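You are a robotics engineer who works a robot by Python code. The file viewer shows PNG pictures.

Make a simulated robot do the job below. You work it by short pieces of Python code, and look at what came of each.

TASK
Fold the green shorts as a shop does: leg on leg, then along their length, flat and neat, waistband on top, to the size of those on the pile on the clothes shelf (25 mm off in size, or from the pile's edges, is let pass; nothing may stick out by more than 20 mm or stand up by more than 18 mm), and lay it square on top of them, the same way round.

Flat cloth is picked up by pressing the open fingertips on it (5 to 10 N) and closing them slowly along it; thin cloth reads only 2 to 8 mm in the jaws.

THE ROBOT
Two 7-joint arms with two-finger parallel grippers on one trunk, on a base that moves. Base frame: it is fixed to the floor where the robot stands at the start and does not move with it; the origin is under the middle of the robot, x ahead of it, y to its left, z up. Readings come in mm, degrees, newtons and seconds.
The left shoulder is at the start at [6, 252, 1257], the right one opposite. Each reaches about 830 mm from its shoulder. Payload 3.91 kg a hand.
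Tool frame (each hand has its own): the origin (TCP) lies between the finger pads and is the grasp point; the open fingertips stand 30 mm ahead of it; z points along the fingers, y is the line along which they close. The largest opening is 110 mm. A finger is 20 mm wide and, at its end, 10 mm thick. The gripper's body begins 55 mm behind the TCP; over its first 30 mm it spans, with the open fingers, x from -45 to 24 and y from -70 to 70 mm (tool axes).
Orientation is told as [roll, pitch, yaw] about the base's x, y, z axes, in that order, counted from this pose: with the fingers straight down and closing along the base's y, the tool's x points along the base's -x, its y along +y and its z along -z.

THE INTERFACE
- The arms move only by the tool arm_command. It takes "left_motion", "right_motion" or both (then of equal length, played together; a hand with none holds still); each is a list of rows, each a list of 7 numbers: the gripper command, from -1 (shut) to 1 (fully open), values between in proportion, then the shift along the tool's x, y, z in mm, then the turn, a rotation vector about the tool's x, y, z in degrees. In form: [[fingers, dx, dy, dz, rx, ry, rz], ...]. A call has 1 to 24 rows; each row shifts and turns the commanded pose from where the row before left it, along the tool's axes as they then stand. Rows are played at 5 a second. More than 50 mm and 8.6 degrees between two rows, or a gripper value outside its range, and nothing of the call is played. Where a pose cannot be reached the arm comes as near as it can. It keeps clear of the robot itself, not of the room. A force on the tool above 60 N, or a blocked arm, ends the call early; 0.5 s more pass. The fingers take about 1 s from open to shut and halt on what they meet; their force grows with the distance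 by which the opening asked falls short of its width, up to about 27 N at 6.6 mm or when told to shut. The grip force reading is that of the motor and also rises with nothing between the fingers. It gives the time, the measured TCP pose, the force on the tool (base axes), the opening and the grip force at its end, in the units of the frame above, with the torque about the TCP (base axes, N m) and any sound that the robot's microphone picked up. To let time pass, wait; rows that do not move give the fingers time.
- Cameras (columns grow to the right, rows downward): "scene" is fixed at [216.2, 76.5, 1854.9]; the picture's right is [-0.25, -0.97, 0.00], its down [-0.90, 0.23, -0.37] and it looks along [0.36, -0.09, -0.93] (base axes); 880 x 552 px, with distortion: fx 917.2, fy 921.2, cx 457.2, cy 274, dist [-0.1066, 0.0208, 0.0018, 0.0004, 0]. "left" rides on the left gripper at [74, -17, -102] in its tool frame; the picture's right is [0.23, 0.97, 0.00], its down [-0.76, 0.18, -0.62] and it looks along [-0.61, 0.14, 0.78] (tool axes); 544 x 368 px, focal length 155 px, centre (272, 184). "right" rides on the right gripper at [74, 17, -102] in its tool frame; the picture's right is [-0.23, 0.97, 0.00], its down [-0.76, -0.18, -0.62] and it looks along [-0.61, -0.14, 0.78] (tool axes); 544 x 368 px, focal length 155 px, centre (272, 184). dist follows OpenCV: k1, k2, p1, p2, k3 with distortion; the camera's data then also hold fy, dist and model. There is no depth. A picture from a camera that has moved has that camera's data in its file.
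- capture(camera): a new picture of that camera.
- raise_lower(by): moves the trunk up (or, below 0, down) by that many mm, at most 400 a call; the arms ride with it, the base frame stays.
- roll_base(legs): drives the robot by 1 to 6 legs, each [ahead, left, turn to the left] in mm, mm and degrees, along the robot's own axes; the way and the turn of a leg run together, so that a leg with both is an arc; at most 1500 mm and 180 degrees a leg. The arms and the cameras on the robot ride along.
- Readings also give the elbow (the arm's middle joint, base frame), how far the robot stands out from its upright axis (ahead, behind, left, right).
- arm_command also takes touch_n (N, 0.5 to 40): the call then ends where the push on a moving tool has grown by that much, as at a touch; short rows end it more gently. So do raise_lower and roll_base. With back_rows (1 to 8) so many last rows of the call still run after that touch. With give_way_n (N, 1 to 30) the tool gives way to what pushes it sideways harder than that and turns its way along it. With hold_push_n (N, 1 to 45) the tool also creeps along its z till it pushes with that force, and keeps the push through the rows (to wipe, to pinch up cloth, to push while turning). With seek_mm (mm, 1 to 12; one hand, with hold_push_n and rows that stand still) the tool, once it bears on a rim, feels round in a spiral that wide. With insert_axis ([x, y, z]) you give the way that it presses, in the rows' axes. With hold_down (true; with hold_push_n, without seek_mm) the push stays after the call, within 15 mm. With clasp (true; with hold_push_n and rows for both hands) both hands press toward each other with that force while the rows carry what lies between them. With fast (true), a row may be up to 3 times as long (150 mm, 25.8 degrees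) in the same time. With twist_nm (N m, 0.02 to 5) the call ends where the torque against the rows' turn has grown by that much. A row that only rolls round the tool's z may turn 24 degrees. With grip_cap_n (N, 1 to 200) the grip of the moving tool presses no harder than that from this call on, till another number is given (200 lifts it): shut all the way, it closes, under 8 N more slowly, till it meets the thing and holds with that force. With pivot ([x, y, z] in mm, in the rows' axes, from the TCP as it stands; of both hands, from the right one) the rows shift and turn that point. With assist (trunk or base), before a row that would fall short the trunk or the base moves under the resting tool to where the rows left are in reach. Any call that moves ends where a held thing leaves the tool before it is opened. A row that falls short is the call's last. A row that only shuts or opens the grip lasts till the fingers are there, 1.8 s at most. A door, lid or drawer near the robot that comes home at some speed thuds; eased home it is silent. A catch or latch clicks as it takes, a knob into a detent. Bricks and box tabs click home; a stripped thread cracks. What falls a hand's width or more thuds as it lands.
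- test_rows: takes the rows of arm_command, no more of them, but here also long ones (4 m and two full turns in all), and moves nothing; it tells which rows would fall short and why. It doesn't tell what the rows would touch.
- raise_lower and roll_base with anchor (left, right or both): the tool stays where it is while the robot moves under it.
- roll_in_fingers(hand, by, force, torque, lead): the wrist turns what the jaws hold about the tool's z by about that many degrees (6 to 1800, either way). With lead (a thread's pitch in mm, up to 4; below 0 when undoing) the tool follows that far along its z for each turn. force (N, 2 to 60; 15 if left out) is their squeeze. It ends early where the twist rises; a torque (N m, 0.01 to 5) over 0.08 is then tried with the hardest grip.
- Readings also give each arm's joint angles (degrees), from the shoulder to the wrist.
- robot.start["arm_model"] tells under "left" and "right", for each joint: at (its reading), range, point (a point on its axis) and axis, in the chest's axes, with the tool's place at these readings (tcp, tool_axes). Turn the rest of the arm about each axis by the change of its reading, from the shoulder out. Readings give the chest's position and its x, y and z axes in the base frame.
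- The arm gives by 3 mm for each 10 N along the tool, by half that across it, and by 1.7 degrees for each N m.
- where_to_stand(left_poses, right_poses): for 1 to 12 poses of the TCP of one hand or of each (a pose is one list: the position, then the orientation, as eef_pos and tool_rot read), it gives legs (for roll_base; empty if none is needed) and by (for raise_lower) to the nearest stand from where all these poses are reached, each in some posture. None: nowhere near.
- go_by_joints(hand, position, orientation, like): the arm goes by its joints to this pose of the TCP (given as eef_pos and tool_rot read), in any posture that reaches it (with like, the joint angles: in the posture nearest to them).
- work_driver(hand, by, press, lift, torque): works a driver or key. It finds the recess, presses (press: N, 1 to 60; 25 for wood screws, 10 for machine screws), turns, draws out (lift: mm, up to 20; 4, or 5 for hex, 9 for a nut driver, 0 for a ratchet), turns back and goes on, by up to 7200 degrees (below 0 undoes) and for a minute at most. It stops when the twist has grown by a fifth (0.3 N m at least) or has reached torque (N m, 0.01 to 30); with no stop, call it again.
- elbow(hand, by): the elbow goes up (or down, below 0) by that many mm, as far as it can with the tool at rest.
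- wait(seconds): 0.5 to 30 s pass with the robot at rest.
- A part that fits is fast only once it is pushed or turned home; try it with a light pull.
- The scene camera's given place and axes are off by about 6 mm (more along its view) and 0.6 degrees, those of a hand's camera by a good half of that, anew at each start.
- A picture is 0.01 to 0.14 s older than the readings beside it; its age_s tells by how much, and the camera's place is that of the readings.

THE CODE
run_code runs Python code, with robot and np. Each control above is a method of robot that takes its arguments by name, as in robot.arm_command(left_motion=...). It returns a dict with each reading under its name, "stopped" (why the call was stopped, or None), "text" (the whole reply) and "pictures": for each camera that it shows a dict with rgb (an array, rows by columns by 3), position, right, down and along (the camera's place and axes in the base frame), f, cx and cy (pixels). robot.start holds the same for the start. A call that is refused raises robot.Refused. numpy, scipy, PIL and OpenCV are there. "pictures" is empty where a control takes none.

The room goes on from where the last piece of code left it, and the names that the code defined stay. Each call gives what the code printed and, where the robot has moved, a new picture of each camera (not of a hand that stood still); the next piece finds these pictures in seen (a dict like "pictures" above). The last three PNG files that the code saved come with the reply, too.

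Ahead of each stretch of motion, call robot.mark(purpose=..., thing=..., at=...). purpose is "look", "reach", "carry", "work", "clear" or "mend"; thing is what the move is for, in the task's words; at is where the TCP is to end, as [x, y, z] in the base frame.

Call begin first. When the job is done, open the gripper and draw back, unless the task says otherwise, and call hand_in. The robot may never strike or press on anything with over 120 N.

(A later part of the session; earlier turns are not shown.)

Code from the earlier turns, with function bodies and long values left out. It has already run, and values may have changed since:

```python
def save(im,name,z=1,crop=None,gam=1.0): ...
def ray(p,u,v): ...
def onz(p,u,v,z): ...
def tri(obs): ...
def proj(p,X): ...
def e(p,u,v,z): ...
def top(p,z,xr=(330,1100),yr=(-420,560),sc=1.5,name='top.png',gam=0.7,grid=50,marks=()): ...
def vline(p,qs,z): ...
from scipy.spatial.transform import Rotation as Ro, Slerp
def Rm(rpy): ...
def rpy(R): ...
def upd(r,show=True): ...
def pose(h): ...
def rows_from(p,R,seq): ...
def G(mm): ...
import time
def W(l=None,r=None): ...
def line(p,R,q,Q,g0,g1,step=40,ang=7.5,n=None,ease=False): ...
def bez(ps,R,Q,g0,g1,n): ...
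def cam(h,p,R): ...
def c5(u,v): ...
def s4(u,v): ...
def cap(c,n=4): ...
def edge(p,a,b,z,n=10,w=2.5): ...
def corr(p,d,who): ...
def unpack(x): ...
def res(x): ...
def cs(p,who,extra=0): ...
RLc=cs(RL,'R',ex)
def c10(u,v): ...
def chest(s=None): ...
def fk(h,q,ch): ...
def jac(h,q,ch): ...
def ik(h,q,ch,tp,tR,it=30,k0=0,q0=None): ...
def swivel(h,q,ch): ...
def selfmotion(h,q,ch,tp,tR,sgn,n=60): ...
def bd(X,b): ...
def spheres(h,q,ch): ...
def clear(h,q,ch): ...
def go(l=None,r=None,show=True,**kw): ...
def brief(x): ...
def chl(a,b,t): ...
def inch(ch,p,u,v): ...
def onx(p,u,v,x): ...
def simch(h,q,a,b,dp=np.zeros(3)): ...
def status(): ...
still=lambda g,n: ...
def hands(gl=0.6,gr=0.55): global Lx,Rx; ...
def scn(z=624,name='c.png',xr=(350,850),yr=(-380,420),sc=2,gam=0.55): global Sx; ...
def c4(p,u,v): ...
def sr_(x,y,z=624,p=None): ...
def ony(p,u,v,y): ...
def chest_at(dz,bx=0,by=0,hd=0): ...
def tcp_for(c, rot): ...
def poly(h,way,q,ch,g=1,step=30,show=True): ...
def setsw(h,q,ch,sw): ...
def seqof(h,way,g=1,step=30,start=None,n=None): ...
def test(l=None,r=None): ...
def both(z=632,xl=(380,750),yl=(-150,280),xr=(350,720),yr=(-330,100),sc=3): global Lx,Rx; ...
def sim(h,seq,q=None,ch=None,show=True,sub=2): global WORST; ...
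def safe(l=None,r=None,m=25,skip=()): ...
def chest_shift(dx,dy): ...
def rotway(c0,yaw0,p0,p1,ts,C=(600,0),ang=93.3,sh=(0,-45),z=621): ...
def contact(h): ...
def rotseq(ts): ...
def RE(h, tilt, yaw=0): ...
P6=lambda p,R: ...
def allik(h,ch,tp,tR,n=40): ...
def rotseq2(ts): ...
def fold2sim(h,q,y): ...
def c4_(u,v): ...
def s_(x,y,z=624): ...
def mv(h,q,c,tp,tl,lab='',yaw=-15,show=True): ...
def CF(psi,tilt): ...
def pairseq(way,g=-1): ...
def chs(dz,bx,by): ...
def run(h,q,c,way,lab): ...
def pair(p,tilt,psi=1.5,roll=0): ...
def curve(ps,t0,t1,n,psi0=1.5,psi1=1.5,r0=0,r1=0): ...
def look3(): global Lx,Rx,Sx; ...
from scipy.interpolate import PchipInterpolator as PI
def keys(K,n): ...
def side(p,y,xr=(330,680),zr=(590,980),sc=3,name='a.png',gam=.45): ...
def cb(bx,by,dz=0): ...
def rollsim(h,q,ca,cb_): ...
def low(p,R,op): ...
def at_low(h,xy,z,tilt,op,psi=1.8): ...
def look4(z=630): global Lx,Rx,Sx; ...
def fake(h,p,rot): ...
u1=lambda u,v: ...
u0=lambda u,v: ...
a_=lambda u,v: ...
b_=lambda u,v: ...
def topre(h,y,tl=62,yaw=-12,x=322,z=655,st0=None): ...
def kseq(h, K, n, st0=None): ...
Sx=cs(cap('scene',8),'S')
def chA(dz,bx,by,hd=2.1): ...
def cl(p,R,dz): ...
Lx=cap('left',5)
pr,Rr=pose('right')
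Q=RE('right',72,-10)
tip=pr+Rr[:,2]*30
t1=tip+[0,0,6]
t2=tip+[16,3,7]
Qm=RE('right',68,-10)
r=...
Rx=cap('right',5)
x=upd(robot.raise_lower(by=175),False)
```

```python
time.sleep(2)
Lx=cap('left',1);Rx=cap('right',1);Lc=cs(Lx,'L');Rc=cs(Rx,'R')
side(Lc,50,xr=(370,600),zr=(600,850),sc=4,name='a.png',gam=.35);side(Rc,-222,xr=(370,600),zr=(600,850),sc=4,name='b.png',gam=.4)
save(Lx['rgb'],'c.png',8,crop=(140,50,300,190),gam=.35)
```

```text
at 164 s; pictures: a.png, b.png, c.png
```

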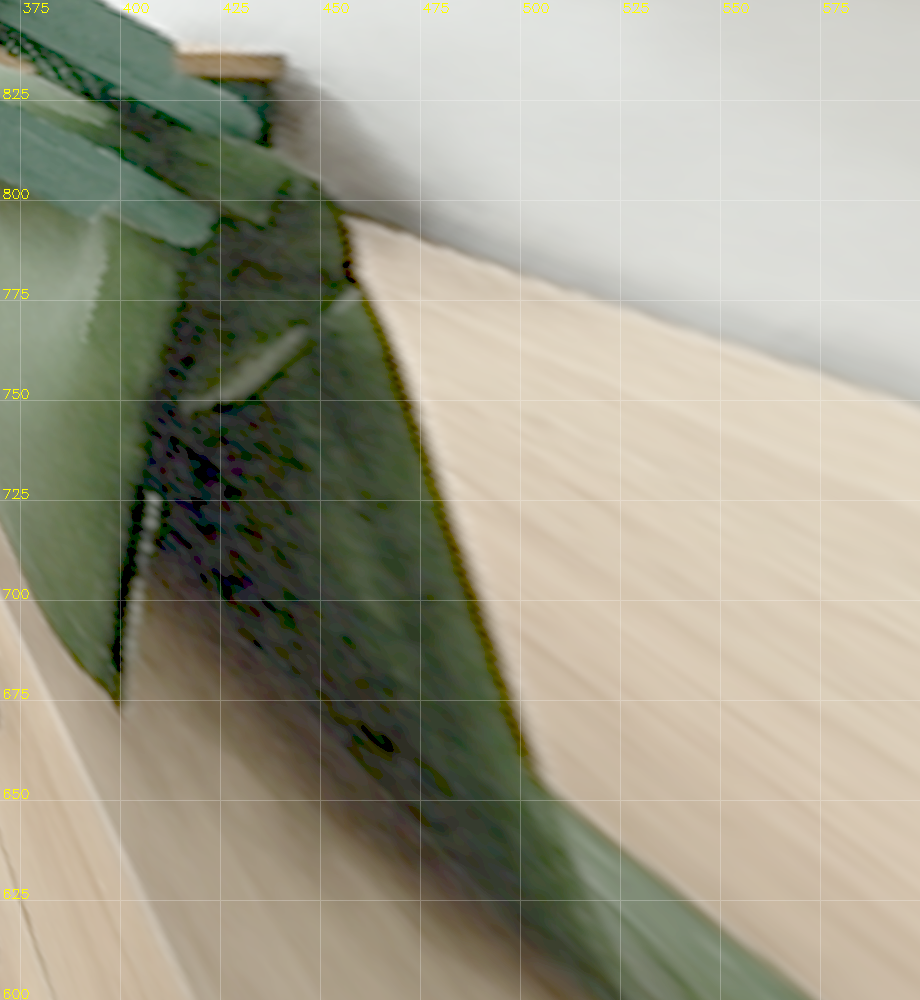

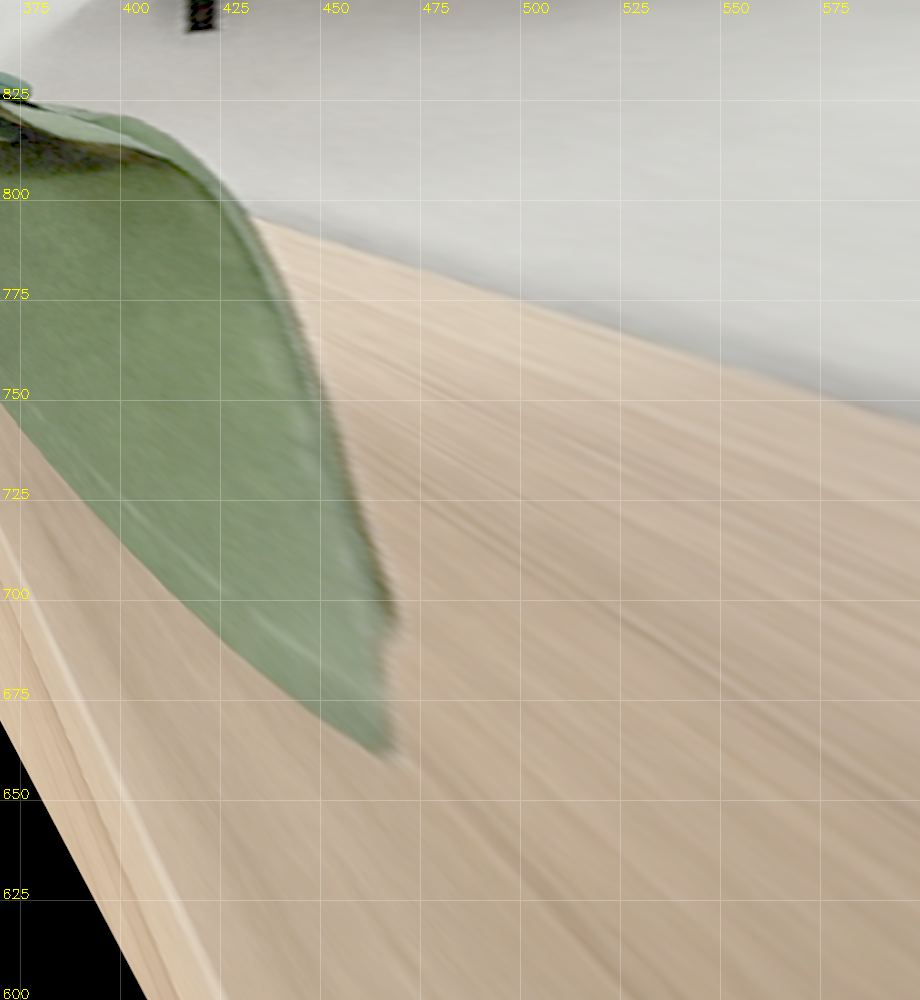

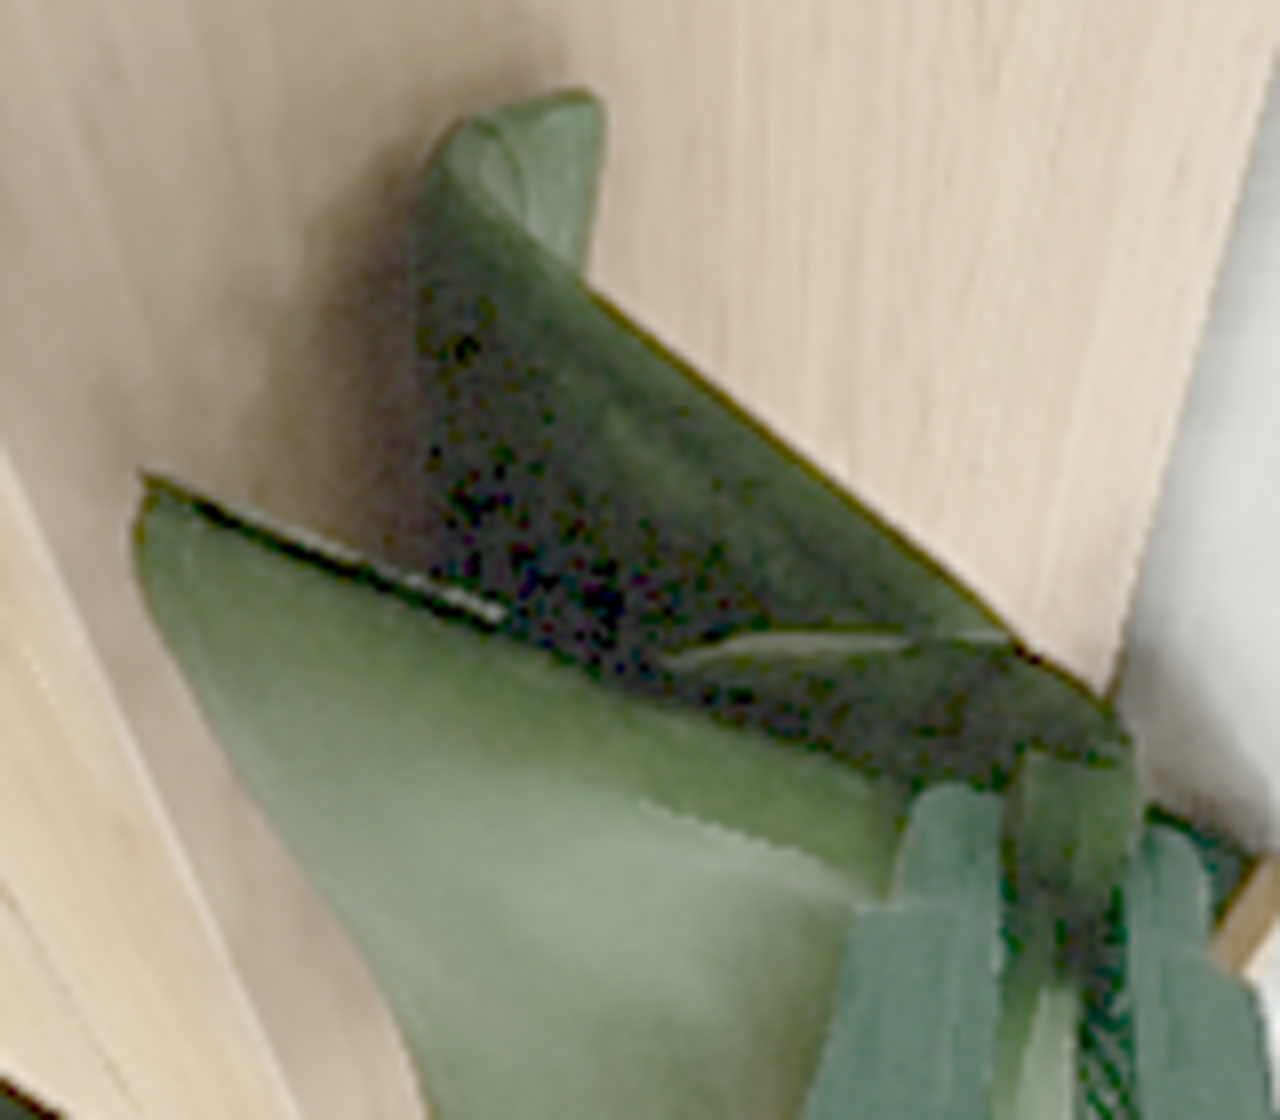

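```python
def pair2(tip,tilt,psi=1.2,op=-1):
    Rz=Ro.from_euler('z',psi,degrees=True).as_matrix();tip=np.array(tip,float);F=CF(psi,tilt)
    Rl=Rz@RE('left',tilt,-10);Rr=Rz@RE('right',tilt,-10);tr=tip+F@[0,-224,-10]
    return (op,tip-30*Rl[:,2],Rl),(op,tr-30*Rr[:,2],Rr)
def kpair(K,n,blend=0):
    K=np.array(K,float);f=PI(K[:,0],K[:,1:]);l=[];r=[]
    for t in np.linspace(K[0,0],K[-1,0],n+1)[1:]:
        v=f(t);a,b=pair2(v[:3],v[3],v[4]);l.append(a);r.append(b)
    if blend:
        a0,b0=pair2(K[0,1:4],K[0,4],K[0,5])
        for s,z0,h in((l,a0,'left'),(r,b0,'right')):
            p,R=pose(h);dp=p-z0[1];dR=Ro.from_matrix(R@z0[2].T).as_rotvec()
            for i in range(min(blend,n)):
                w=1-(i+1)/blend;s[i]=(s[i][0],s[i][1]+dp*w,Ro.from_rotvec(dR*w).as_matrix()@s[i][2])
    return l,r
def tipof(h): p,R=pose(h);return p+30*R[:,2]
print(tipof('left'),tipof('right'))
t0=tipof('left')
KU=[[0,*t0,64.4,0],[4,440,52,895,70,1.2],[10,520,52,1050,80,1.2],[16,580,52,1220,90,1.2],[20,610,52,1335,96,1.2],[23,665,52,1368,98,1.2]]
l,r=kpair(KU,23,blend=4);print(safe(l,r))
c1=chest();c2=(c1[0]+[166,-45,0],c1[1])
KF=[[0,831,7,1368,98,1.2],[6,945,7,1345,100,1.2]]
KL=[[0,945,7,1345,100,1.2],[3,915,7,1305,97,1.2],[8,848,7,1230,88,1.2],[11,795,7,1192,85,1.2],[15,745,7,1145,82,1.2],[18,712,7,1106,80,1.2],[19,708,7,1100,80,1.2]]
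for i,h in enumerate(('left','right')):
    q=sim(h,(l,r)[i],show=False)[-1];print(h,'after roll',clear(h,q,c2)[:3])
    q=sim(h,kpair(KF,6)[i],q,c2)[-1];q=sim(h,kpair(KL,19)[i],q,c2)[-1]
```

```text
[409.6386464   52.14640824 808.97563145] [ 429.11551798 -170.94554031  810.39235519]
left err 0.0 lim (17, 4, 3) q [112.  13. -43.  77.  10. -52. -52.] elbow [ 286.  251. 1135.] sw 48 {'frame': (52, 'elbow', 13)}
right err 0.0 lim (17, 4, 3) q [115.  20. -50.  77.  15. -49. -46.] elbow [ 300. -397. 1154.] sw 56 {}
every row is in reach
True
left after roll [(154, 'lwall', 'elbow'), (161, 'pile', 'fore'), (161, 'shelf', 'fore')]
left err 0.0 lim (20, 2, 5) q [123.  -3. -45.  25.  12. -17. -56.] elbow [ 452.  117. 1201.] sw 47 {}
left err 0.0 lim (24, 2, 0) q [ 79.  25. -46. 118.   3. -73. -40.] elbow [379. 272. 969.] sw 48 {'pile': (32, 'body', 12), 'shelf': (44, 'body', 14)}
right after roll [(107, 'rshelf', 'cam'), (159, 'pile', 'fore'), (159, 'shelf', 'fore')]
right err 0.0 lim (25, 4, 5) q [124.   3. -54.  27.  20. -16. -55.] elbow [ 469. -344. 1204.] sw 56 {}
right err 0.0 lim (26, 4, 18) q [ 85.  34. -53. 118.   6. -71. -32.] elbow [ 404. -517. 1003.] sw 58 {'pile': (25, 'body', 13), 'shelf': (37, 'body', 15)}
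at 164 s; pictures: scene
```

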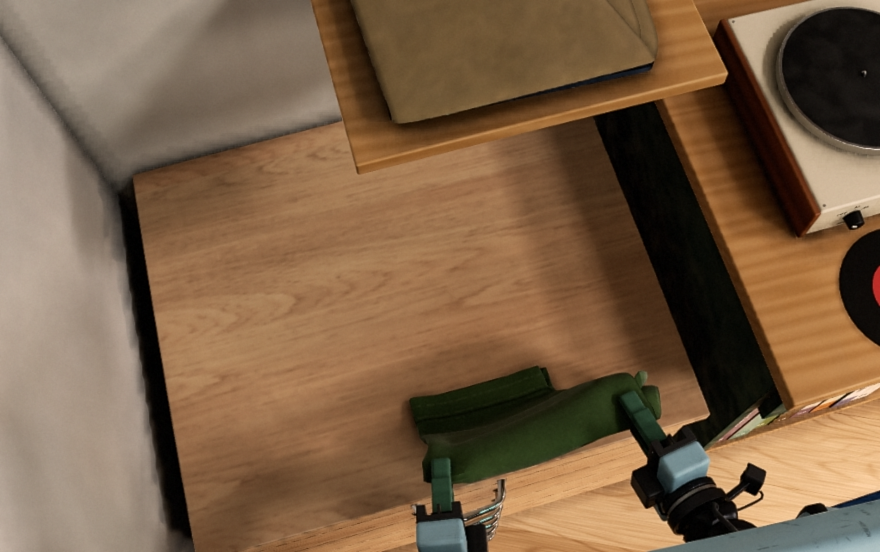

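```python
robot.mark(purpose='carry',thing='folded green shorts',at=[float(v) for v in l[-1][1].round(0)])
go(l,r);status();time.sleep(1.5)
def look5(g=.5):
    global Lx,Rx,Sx,Lc,Rc
    Lx=cap('left',1);Rx=cap('right',1);Sx=cs(cap('scene',1),'S');Lc=cs(Lx,'L');Rc=cs(Rx,'R')
    save(Lx['rgb'],'a.png',4,crop=(20,0,360,240),gam=g);save(Rx['rgb'],'b.png',4,crop=(184,0,524,240),gam=g)
look5()
```

```text
stopped: None t 168.6
  left [636.1, 57.5, 1365.6] [97.7, 1.1, -98.7] F [0.1, -1.9, -0.6] open 11.9 grip 27.2 q [111.5, 12.1, -41.4, 76.4, 10.4, -52.0, -52.8] elbow [286.1, 247.8, 1133.9]
  right [652.2, -177.0, 1366.0] [-97.5, 1.5, 101.2] F [0.3, 2.1, -2.2] open 8.0 grip 26.7 q [115.3, 19.2, -48.9, 76.2, 15.1, -49.5, -47.6] elbow [301.0, -394.1, 1153.8]
  base [-96.6, -70.4, 2.1] chest [-50.8, -65.6, 1149.3] [0.8946, 0.0316, -0.4458] out [780.0, 290.0, 380.0, 420.0] trunk [-404.0, 110.0]
   ["left joints allow a turn about the tool's z of: [220.0, -120.0]", "right joints allow a turn about the tool's z of: [160.0, -210.0]", 'stops so far: 1']
left sw 46 [(99, 'frame', 'elbow'), (117, 'lwall', 'elbow'), (232, 'pile', 'body')]
right sw 55 [(226, 'pile', 'body'), (247, 'shelf', 'body'), (253, 'rshelf', 'cam')]
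at 171 s; pictures: scene, right, left, a.png, b.png
```

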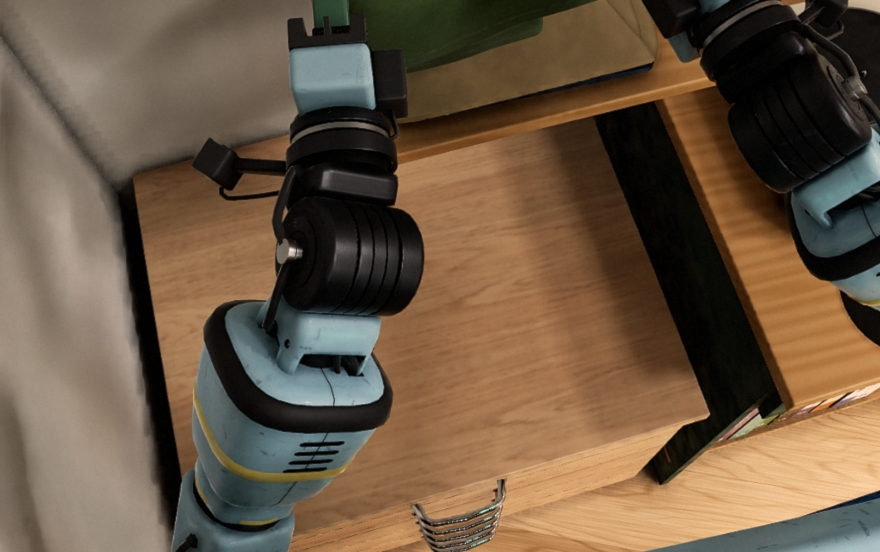

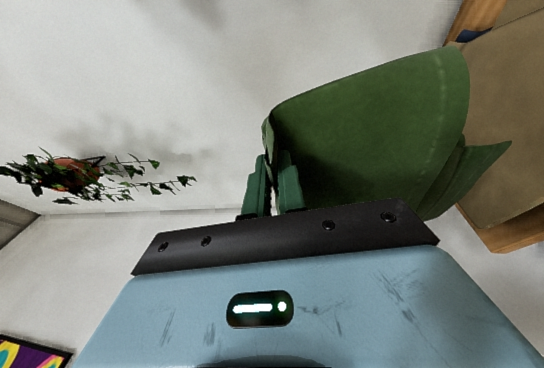

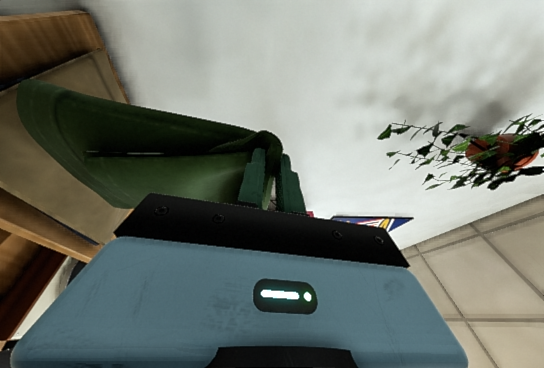

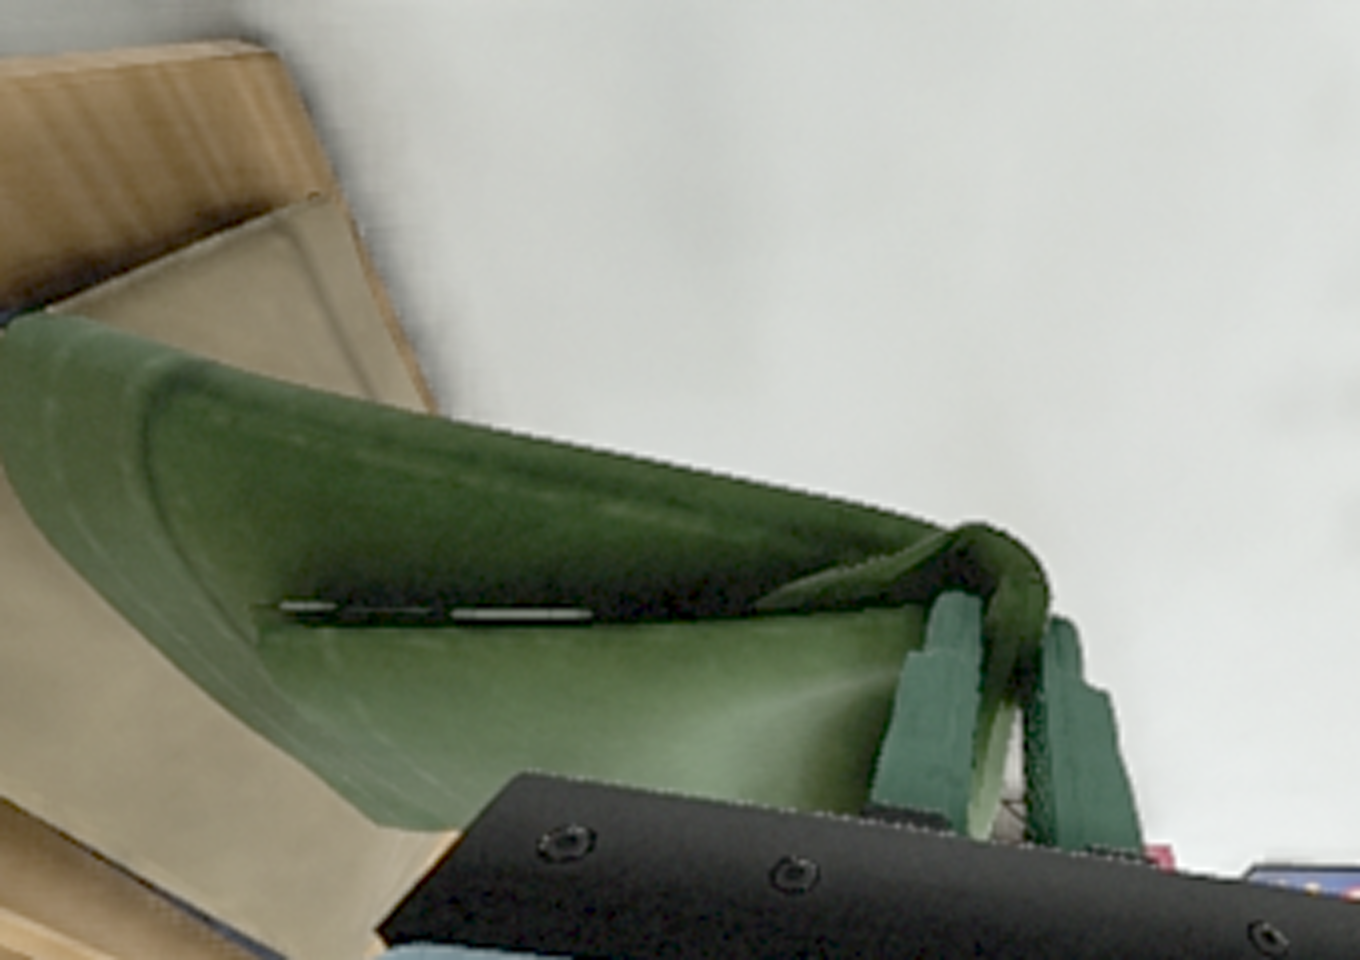

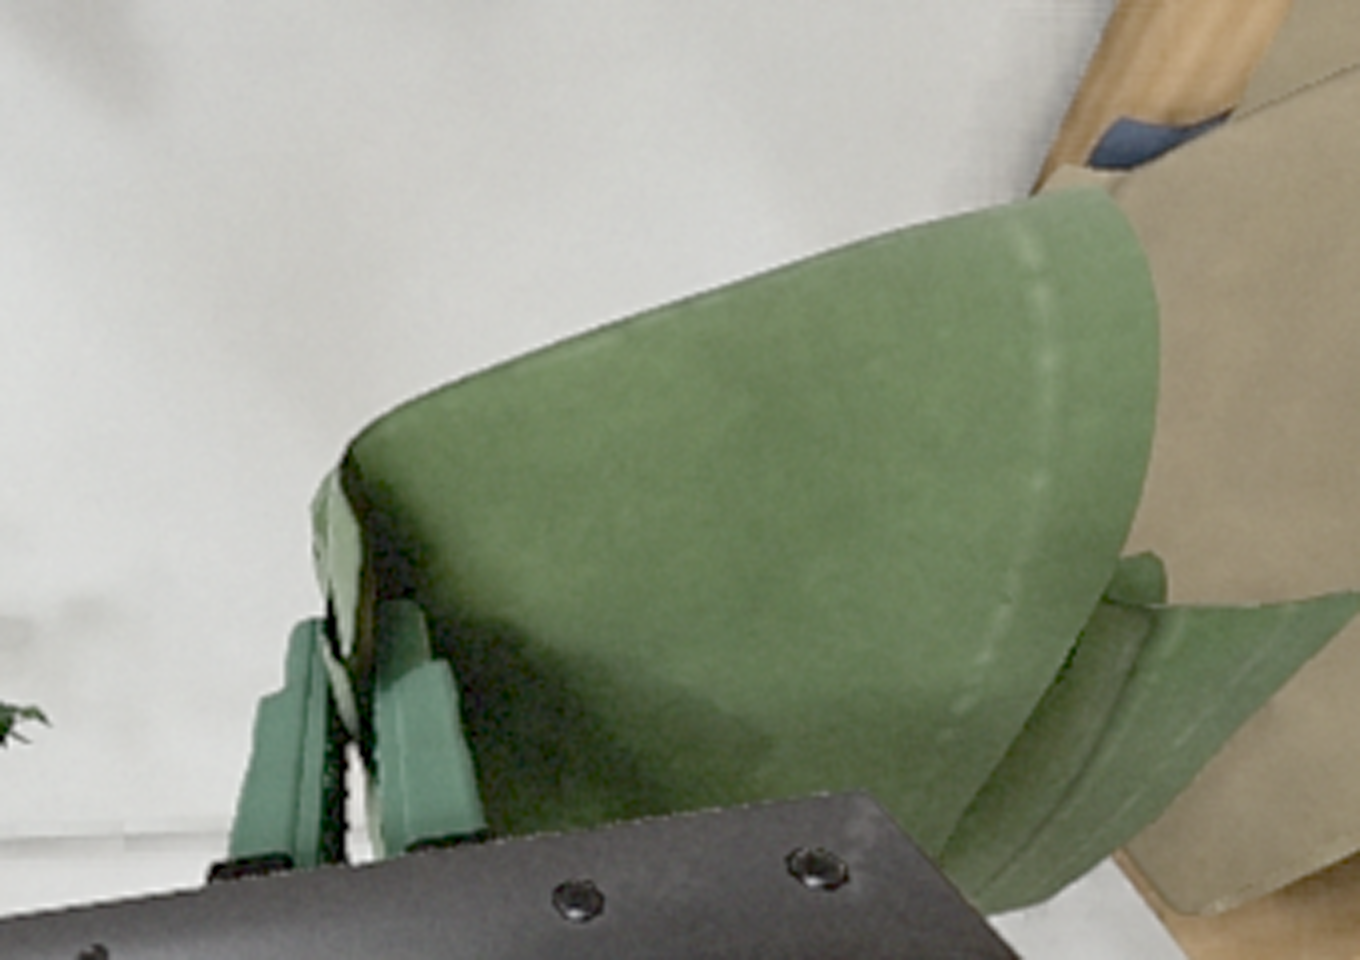

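```python
time.sleep(2)
Lx=cap('left',1);Rx=cap('right',1);Sx=cs(cap('scene',1),'S');Lc=cs(Lx,'L');Rc=cs(Rx,'R')
print('plant tip',tri([(Lc,380,136),(Rc,195,180)]),'pot',tri([(Lc,503,150),(Rc,70,176)]))
save(Lx['rgb'],'a.png',5,crop=(0,0,280,240),gam=.5);save(Rx['rgb'],'b.png',5,crop=(300,0,544,260),gam=.5);save(Sx['rgb'],'c.png',3.5,crop=(330,0,700,150),gam=.5)
```

```text
plant tip (array([ 842.9,   16.5, 1660.2]), [0.8, 0.8]) pot (array([ 923.3,    8.4, 2286. ]), [3.6, 3.6])
at 174 s; pictures: a.png, b.png, c.png
```

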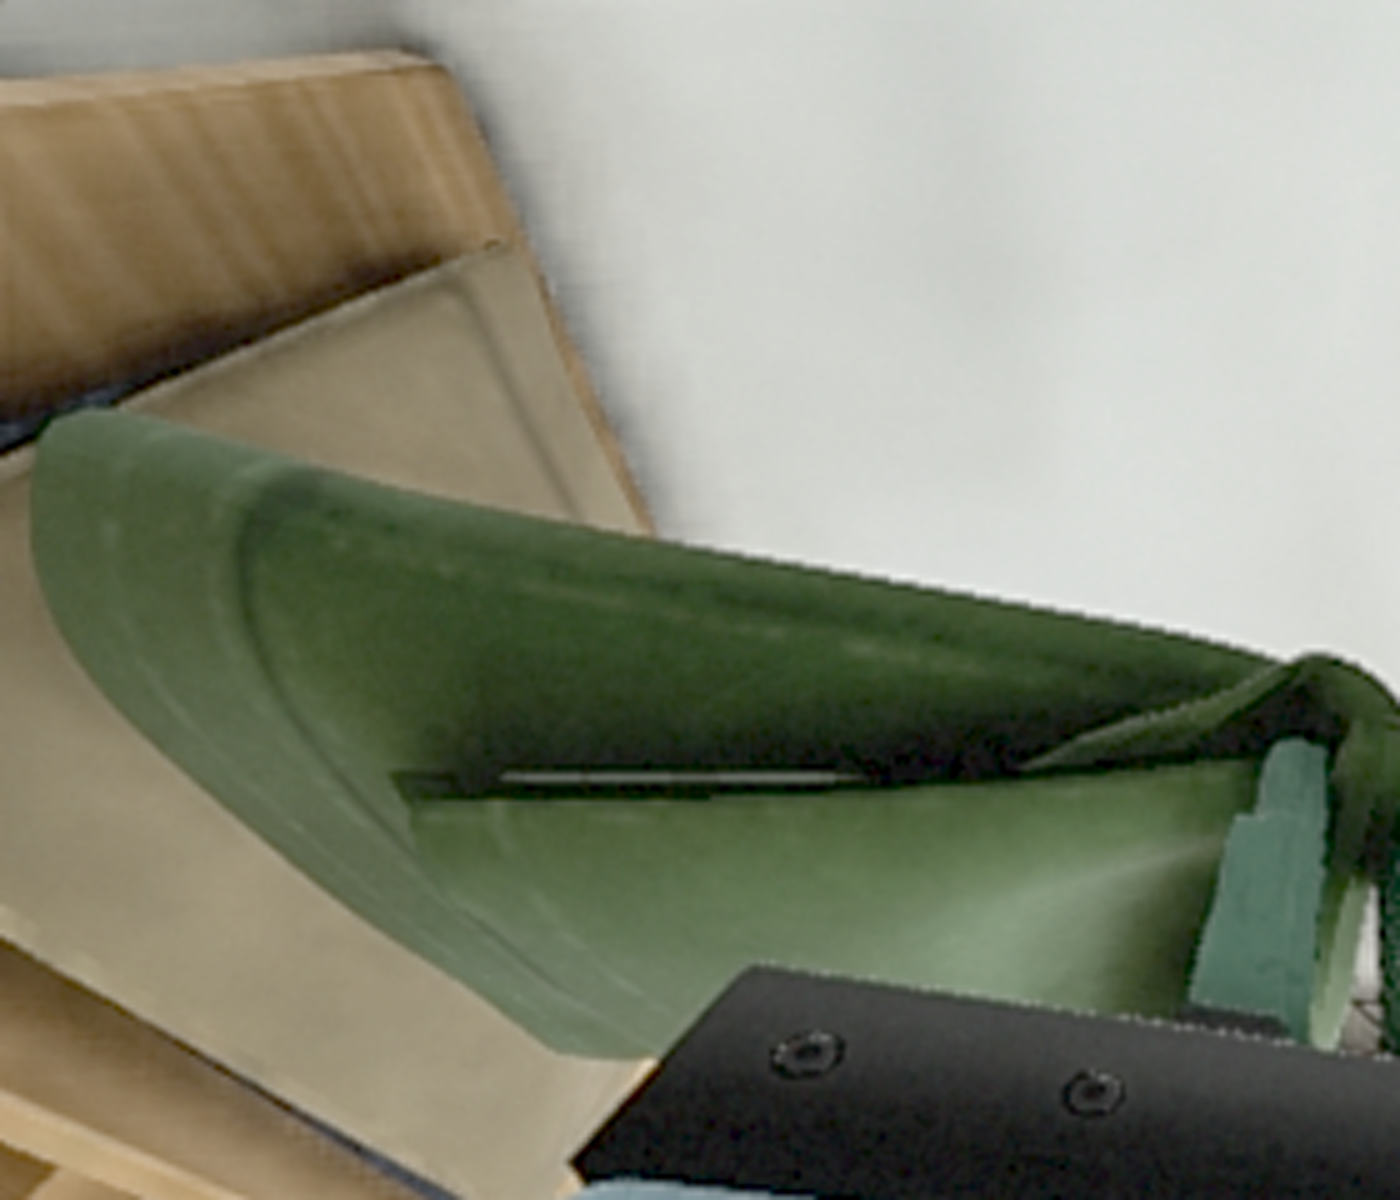

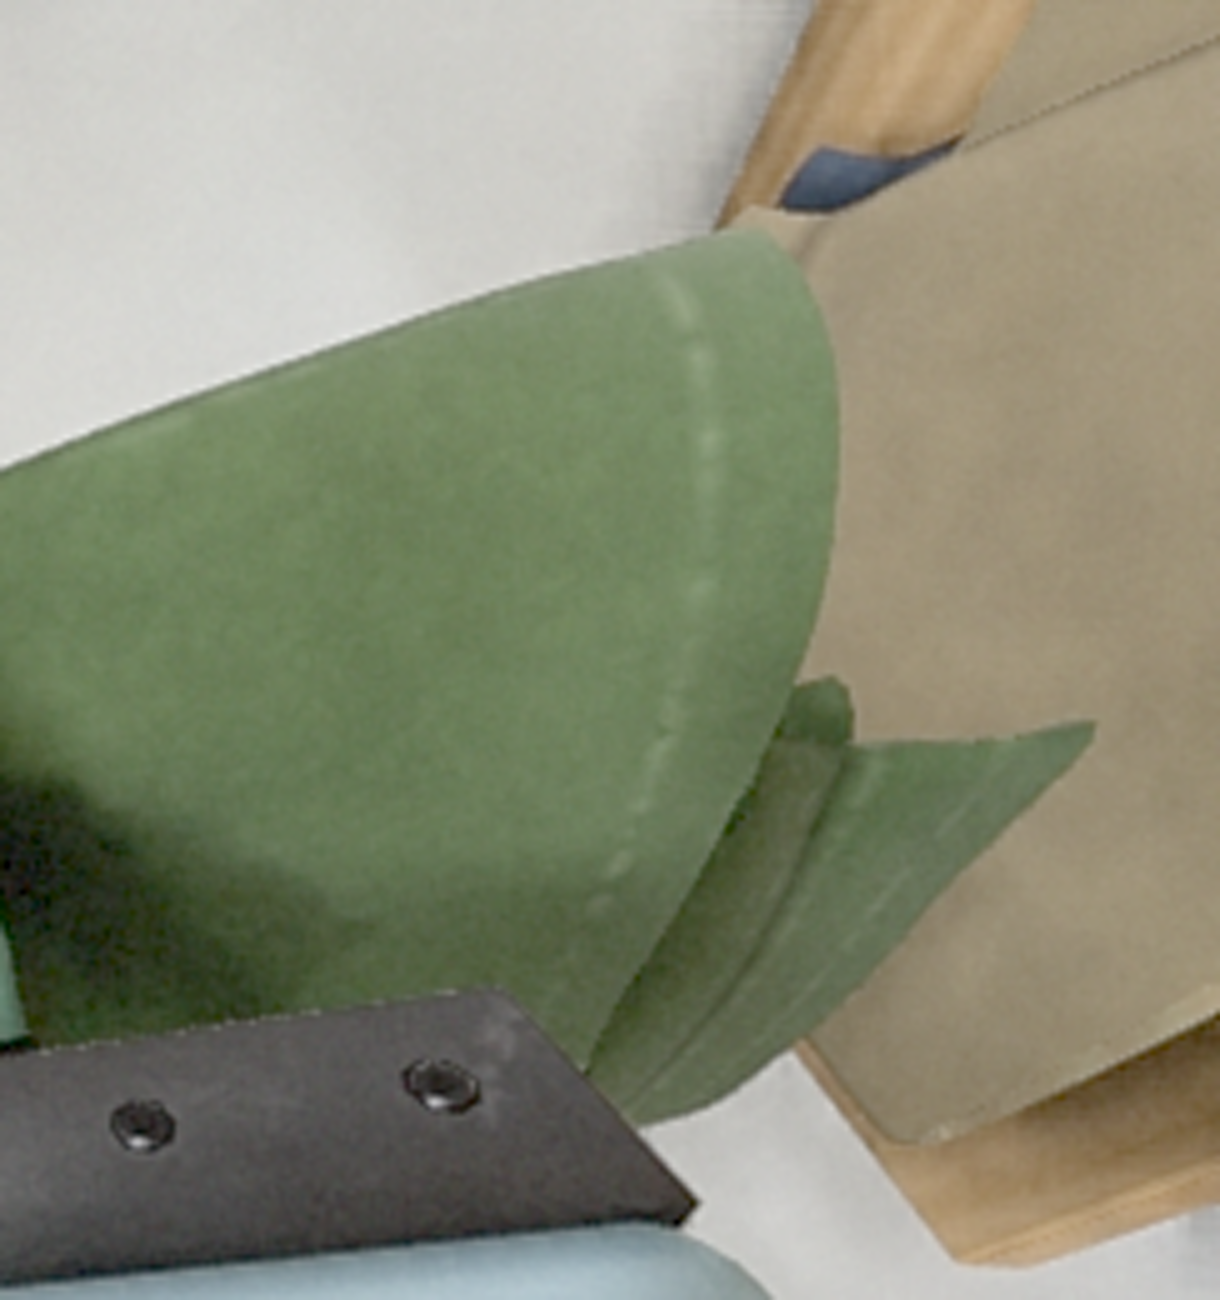

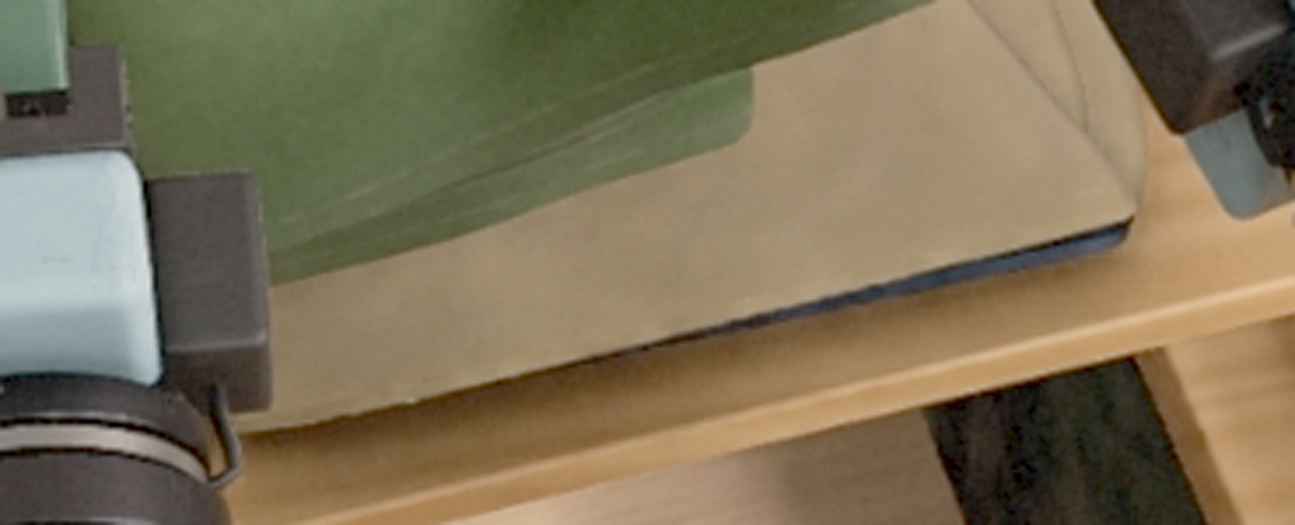

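```python
a5=lambda u,v:((u+.5)/5-.5,(v+.5)/5-.5);b5=lambda u,v:(300+(u+.5)/5-.5,(v+.5)/5-.5);c35=lambda u,v:(330+(u+.5)/3.5-.5,(v+.5)/3.5-.5)
print('tips',tipof('left').round(0),tipof('right').round(0),Lc['position'].round(0),Rc['position'].round(0))
print('waist right corner',tri([(Lc,*a5(560,1055)),(Rc,*b5(1097,722)),(Sx,*c35(743,140))]))
print('waist left corner',[ (y,ony(Lc,*a5(60,420),y).round(0)) for y in(60,70,80)],tri([(Lc,*a5(60,420)),(Rc,*b5(640,1122))]))
print('hem left corner',[ (y,ony(Lc,*a5(412,800),y).round(0)) for y in(30,40,50)],'inner',[ (y,ony(Lc,*a5(390,775),y).round(0)) for y in(30,40,50)])
print('hem right corner',[ (y,ony(Rc,*b5(755,232),y).round(0)) for y in(-205,-220,-235)])
print('pile far left',tri([(Lc,*a5(512,243)),(RLc,*a_(535,436))]),onz(Lc,*a5(512,243),1078).round(0))
print('pile far right',onz(Rc,*b5(752,205),1078).round(0),tri([(Rc,*b5(752,205)),(RLc,*b_(925,455))]))
print('blue far right',onz(Rc,*b5(822,147),1064).round(0))
print('shelf rear left',onz(Lc,*a5(447,66),1056).round(0),'shelf front left (R)',onz(Rc,*b5(958,1258),1056).round(0),'pile near left (R)',onz(Rc,*b5(905,1142),1080).round(0))
```

```text
tips [ 665.   53. 1370.] [ 681. -171. 1370.] [ 548.  148. 1337.] [ 573. -271. 1340.]
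waist right corner (array([ 712.9, -128.7, 1139.1]), [1.3, 1.5, 1.5])
waist left corner [(60, array([ 721.,   60., 1147.])), (70, array([ 701.,   70., 1168.])), (80, array([ 681.,   80., 1190.]))] (array([ 720.8,   56.1, 1134.6]), [7.9, 7.9])
hem left corner [(30, array([ 667.,   30., 1209.])), (40, array([ 657.,   40., 1219.])), (50, array([ 646.,   50., 1230.]))] inner [(30, array([ 672.,   30., 1202.])), (40, array([ 662.,   40., 1214.])), (50, array([ 651.,   50., 1225.]))]
hem right corner [(-205, array([ 773., -205., 1203.])), (-220, array([ 727., -220., 1235.])), (-235, array([ 681., -235., 1266.]))]
pile far left (array([ 956.9,   36.3, 1080.9]), [0.8, 0.8]) [ 960.   36. 1078.]
pile far right [ 965. -151. 1078.] (array([ 956.9, -152.7, 1084.4]), [1.0, 1.0])
blue far right [ 967. -162. 1064.]
shelf rear left [1002.   75. 1056.] shelf front left (R) [ 672.   68. 1056.] pile near left (R) [ 696.   29. 1080.]
at 174 s; pictures: none, as the robot has not moved
```

```python
dx,dy=157,-46;hd=np.radians(2.1)
robot.mark(purpose='carry',thing='folded green shorts',at=[793,11,1366])
x=upd(robot.roll_base(legs=[[dx*np.cos(hd)+dy*np.sin(hd),-dx*np.sin(hd)+dy*np.cos(hd),0]]),False);brief(x);status()
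print(tipof('left'),tipof('right'));time.sleep(1.5);look5()
```

```text
stopped: None t 175.6
  left [792.5, 13.8, 1364.9] [97.7, 1.1, -98.6] F [0.1, -2.6, -0.2] open 11.9 grip 26.5 q [111.5, 12.1, -41.5, 76.3, 10.4, -51.9, -52.8] elbow [442.0, 203.0, 1134.1]
  right [808.0, -221.5, 1366.4] [-97.5, 1.5, 101.2] F [0.4, 2.3, -2.0] open 8.0 grip 27.6 q [115.3, 19.3, -48.9, 76.2, 15.1, -49.6, -47.6] elbow [458.1, -439.1, 1154.0]
  base [62.8, -112.2, 2.0] chest [105.3, -111.4, 1149.2] [0.8948, 0.0331, -0.4453] out [780.0, 290.0, 380.0, 420.0] trunk [-403.0, 111.0]
   ['stops so far: 1']
left sw 46 [(156, 'lwall', 'elbow'), (161, 'frame', 'elbow'), (166, 'shelf', 'fore')]
right sw 55 [(111, 'rshelf', 'cam'), (164, 'pile', 'fore'), (165, 'shelf', 'fore')]
[ 821.88368986    9.27809147 1368.9188448 ] [ 837.15697877 -215.62226936 1370.31444392]
at 178 s; pictures: scene, right, left, a.png, b.png
```

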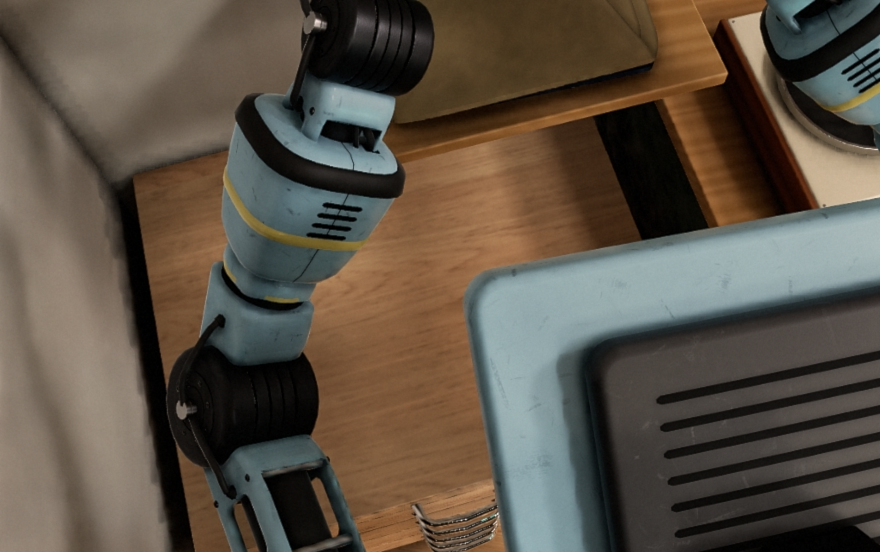

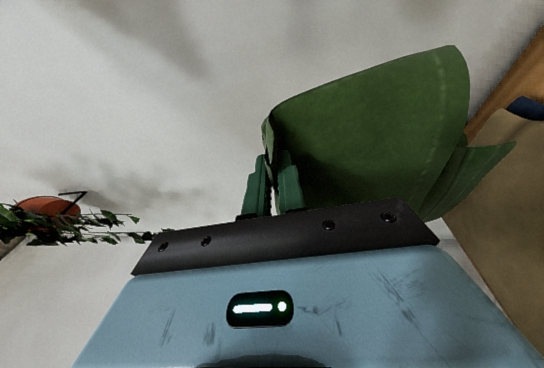

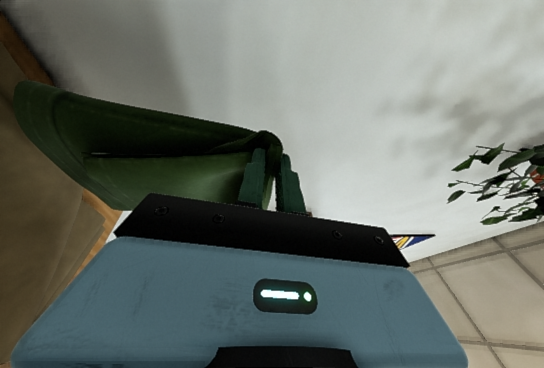

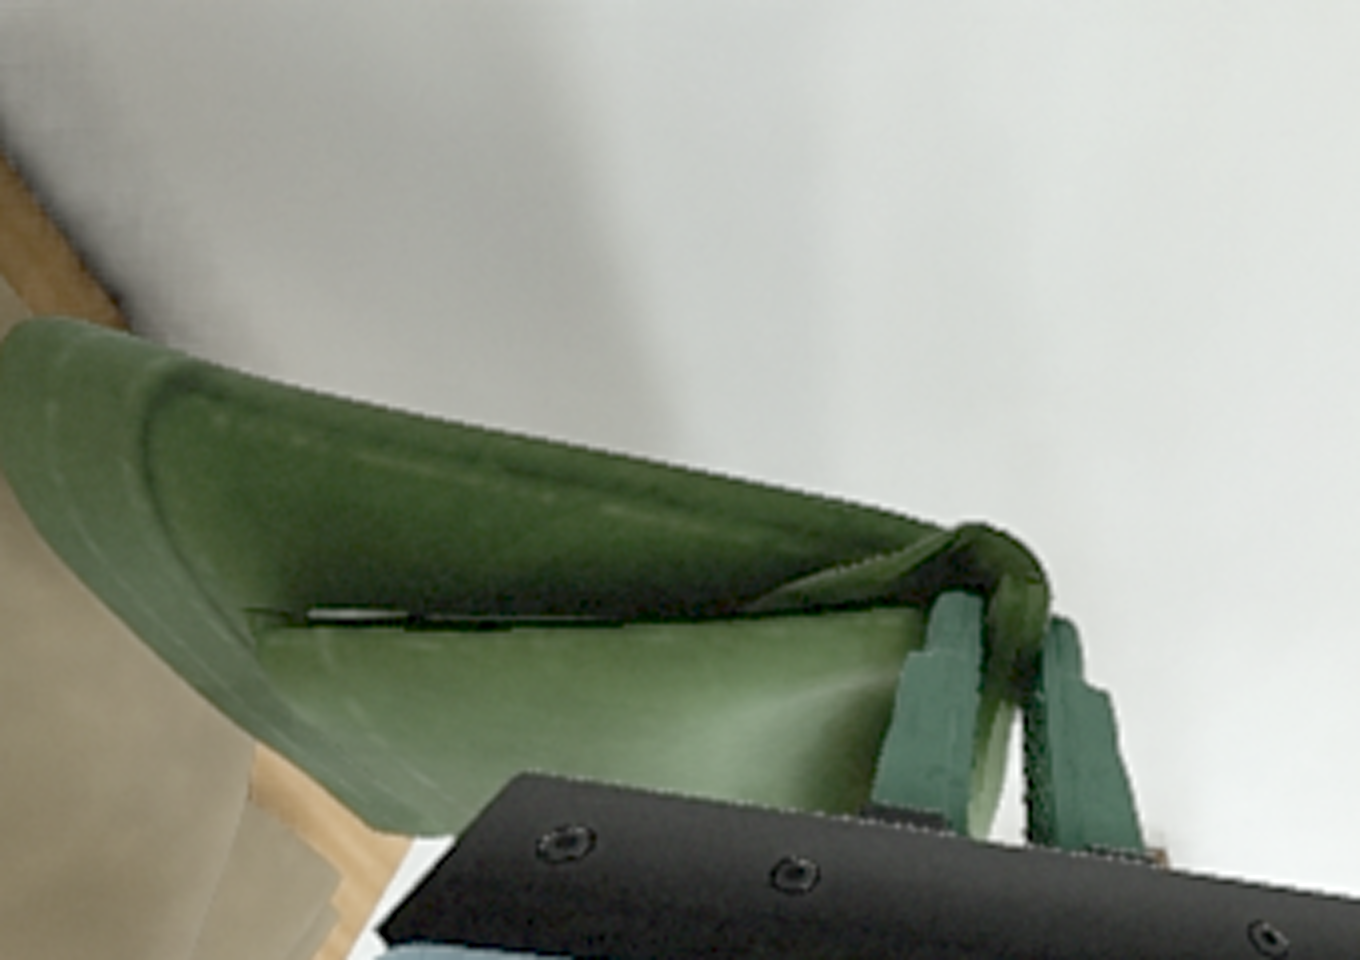

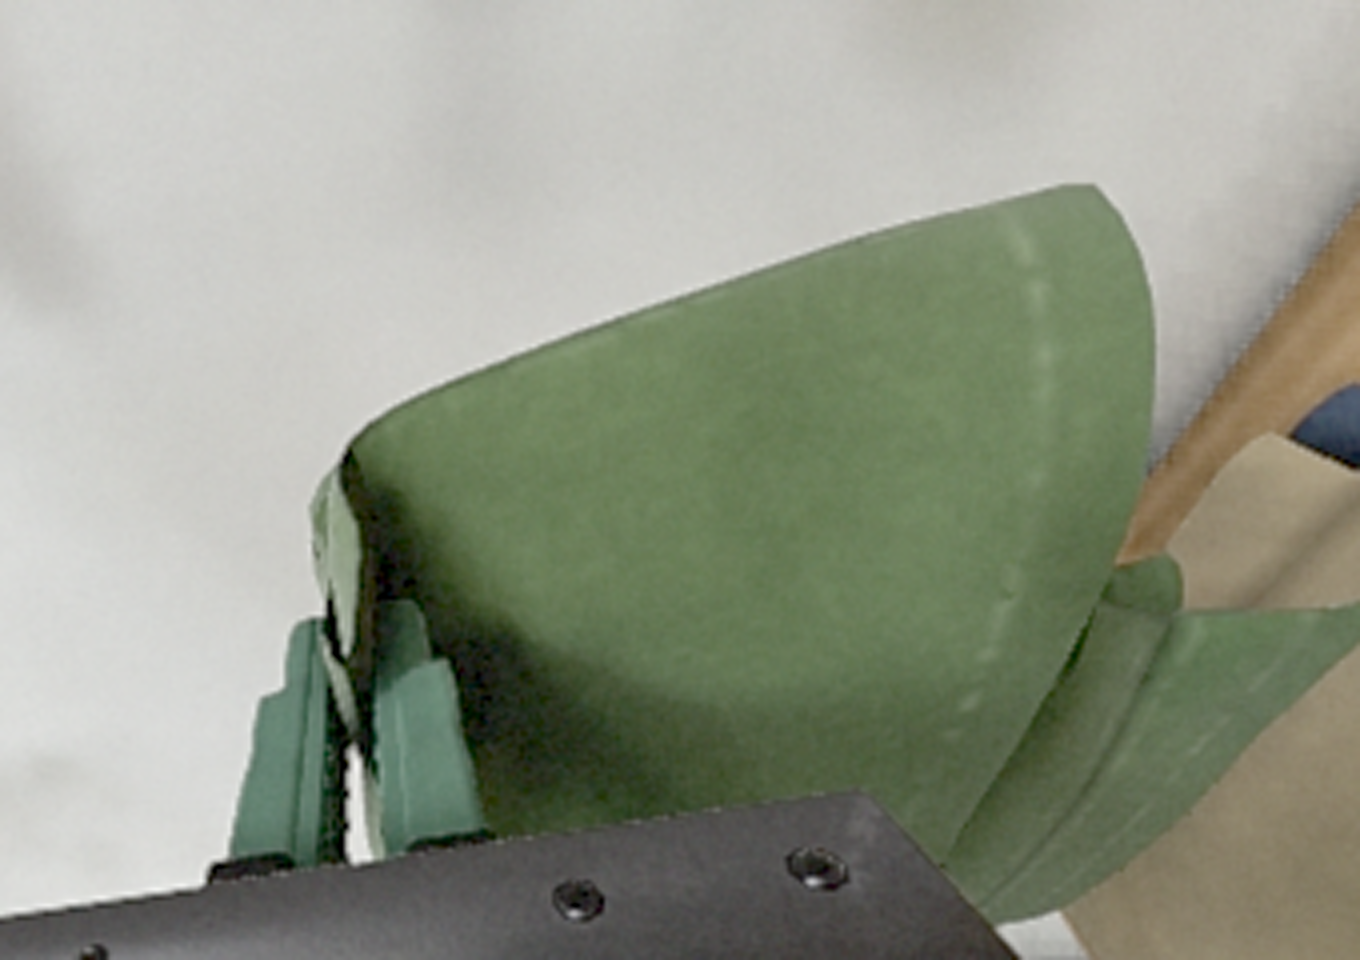

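```python
b4=lambda u,v:(184+(u+.5)/4-.5,(v+.5)/4-.5);a4=lambda u,v:(20+(u+.5)/4-.5,(v+.5)/4-.5)
print('pile far right',onz(Rc,*b4(1272,434),1078).round(0),'hems (L)',onz(Lc,*a4(340,878),1077).round(0))
Rprev=Rc
t0=tipof('left')
l,r=kpair([[0,*t0,97.7,1.2],[2,850,12,1366,98,1.2],[6,915,20,1345,98,1.2],[8,926,22,1332,98,1.2]],8,blend=3)
robot.mark(purpose='carry',thing='folded green shorts',at=[float(v) for v in l[-1][1].round(0)])
if safe(l,r):
    go(l,r);time.sleep(2);Lx=cap('left',1);Rx=cap('right',1);Lc=cs(Lx,'L');Rc=cs(Rx,'R')
    save(Lx['rgb'],'a.png',4,crop=(0,0,340,300),gam=.5);save(Rx['rgb'],'b.png',4,crop=(224,0,544,300),gam=.5)
```

```text
pile far right [ 964. -151. 1078.] hems (L) [ 898. -258. 1077.]
left err 0.0 lim (26, 2, 6) q [118.   3. -43.  38.  13. -25. -58.] elbow [ 446.  149. 1172.] sw 45 {}
right err 0.0 lim (28, 2, 6) q [121.   5. -51.  36.  15. -24. -52.] elbow [ 464. -354. 1185.] sw 53 {}
every row is in reach
stopped: None t 181.5
  left [896.1, 25.9, 1327.9] [97.8, 1.5, -98.6] F [0.2, -1.2, -0.5] open 11.9 grip 26.2 q [118.0, 2.8, -43.3, 39.0, 13.0, -25.5, -58.1] elbow [447.0, 149.1, 1170.9]
  right [911.3, -208.1, 1329.2] [-97.6, 1.4, 101.1] F [0.4, 0.8, -2.4] open 8.0 grip 26.4 q [120.8, 4.8, -51.0, 36.3, 15.2, -24.1, -52.6] elbow [463.9, -354.8, 1185.1]
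  base [62.9, -112.3, 2.0] chest [105.8, -111.5, 1149.1] [0.8946, 0.0332, -0.4457] out [880.0, 290.0, 330.0, 340.0] trunk [-403.0, 111.0]
   ["left joints allow a turn about the tool's z of: [220.0, -150.0]", "right joints allow a turn about the tool's z of: [180.0, -220.0]", 'stops so far: 1']
at 183 s; pictures: scene, right, left, a.png, b.png
```

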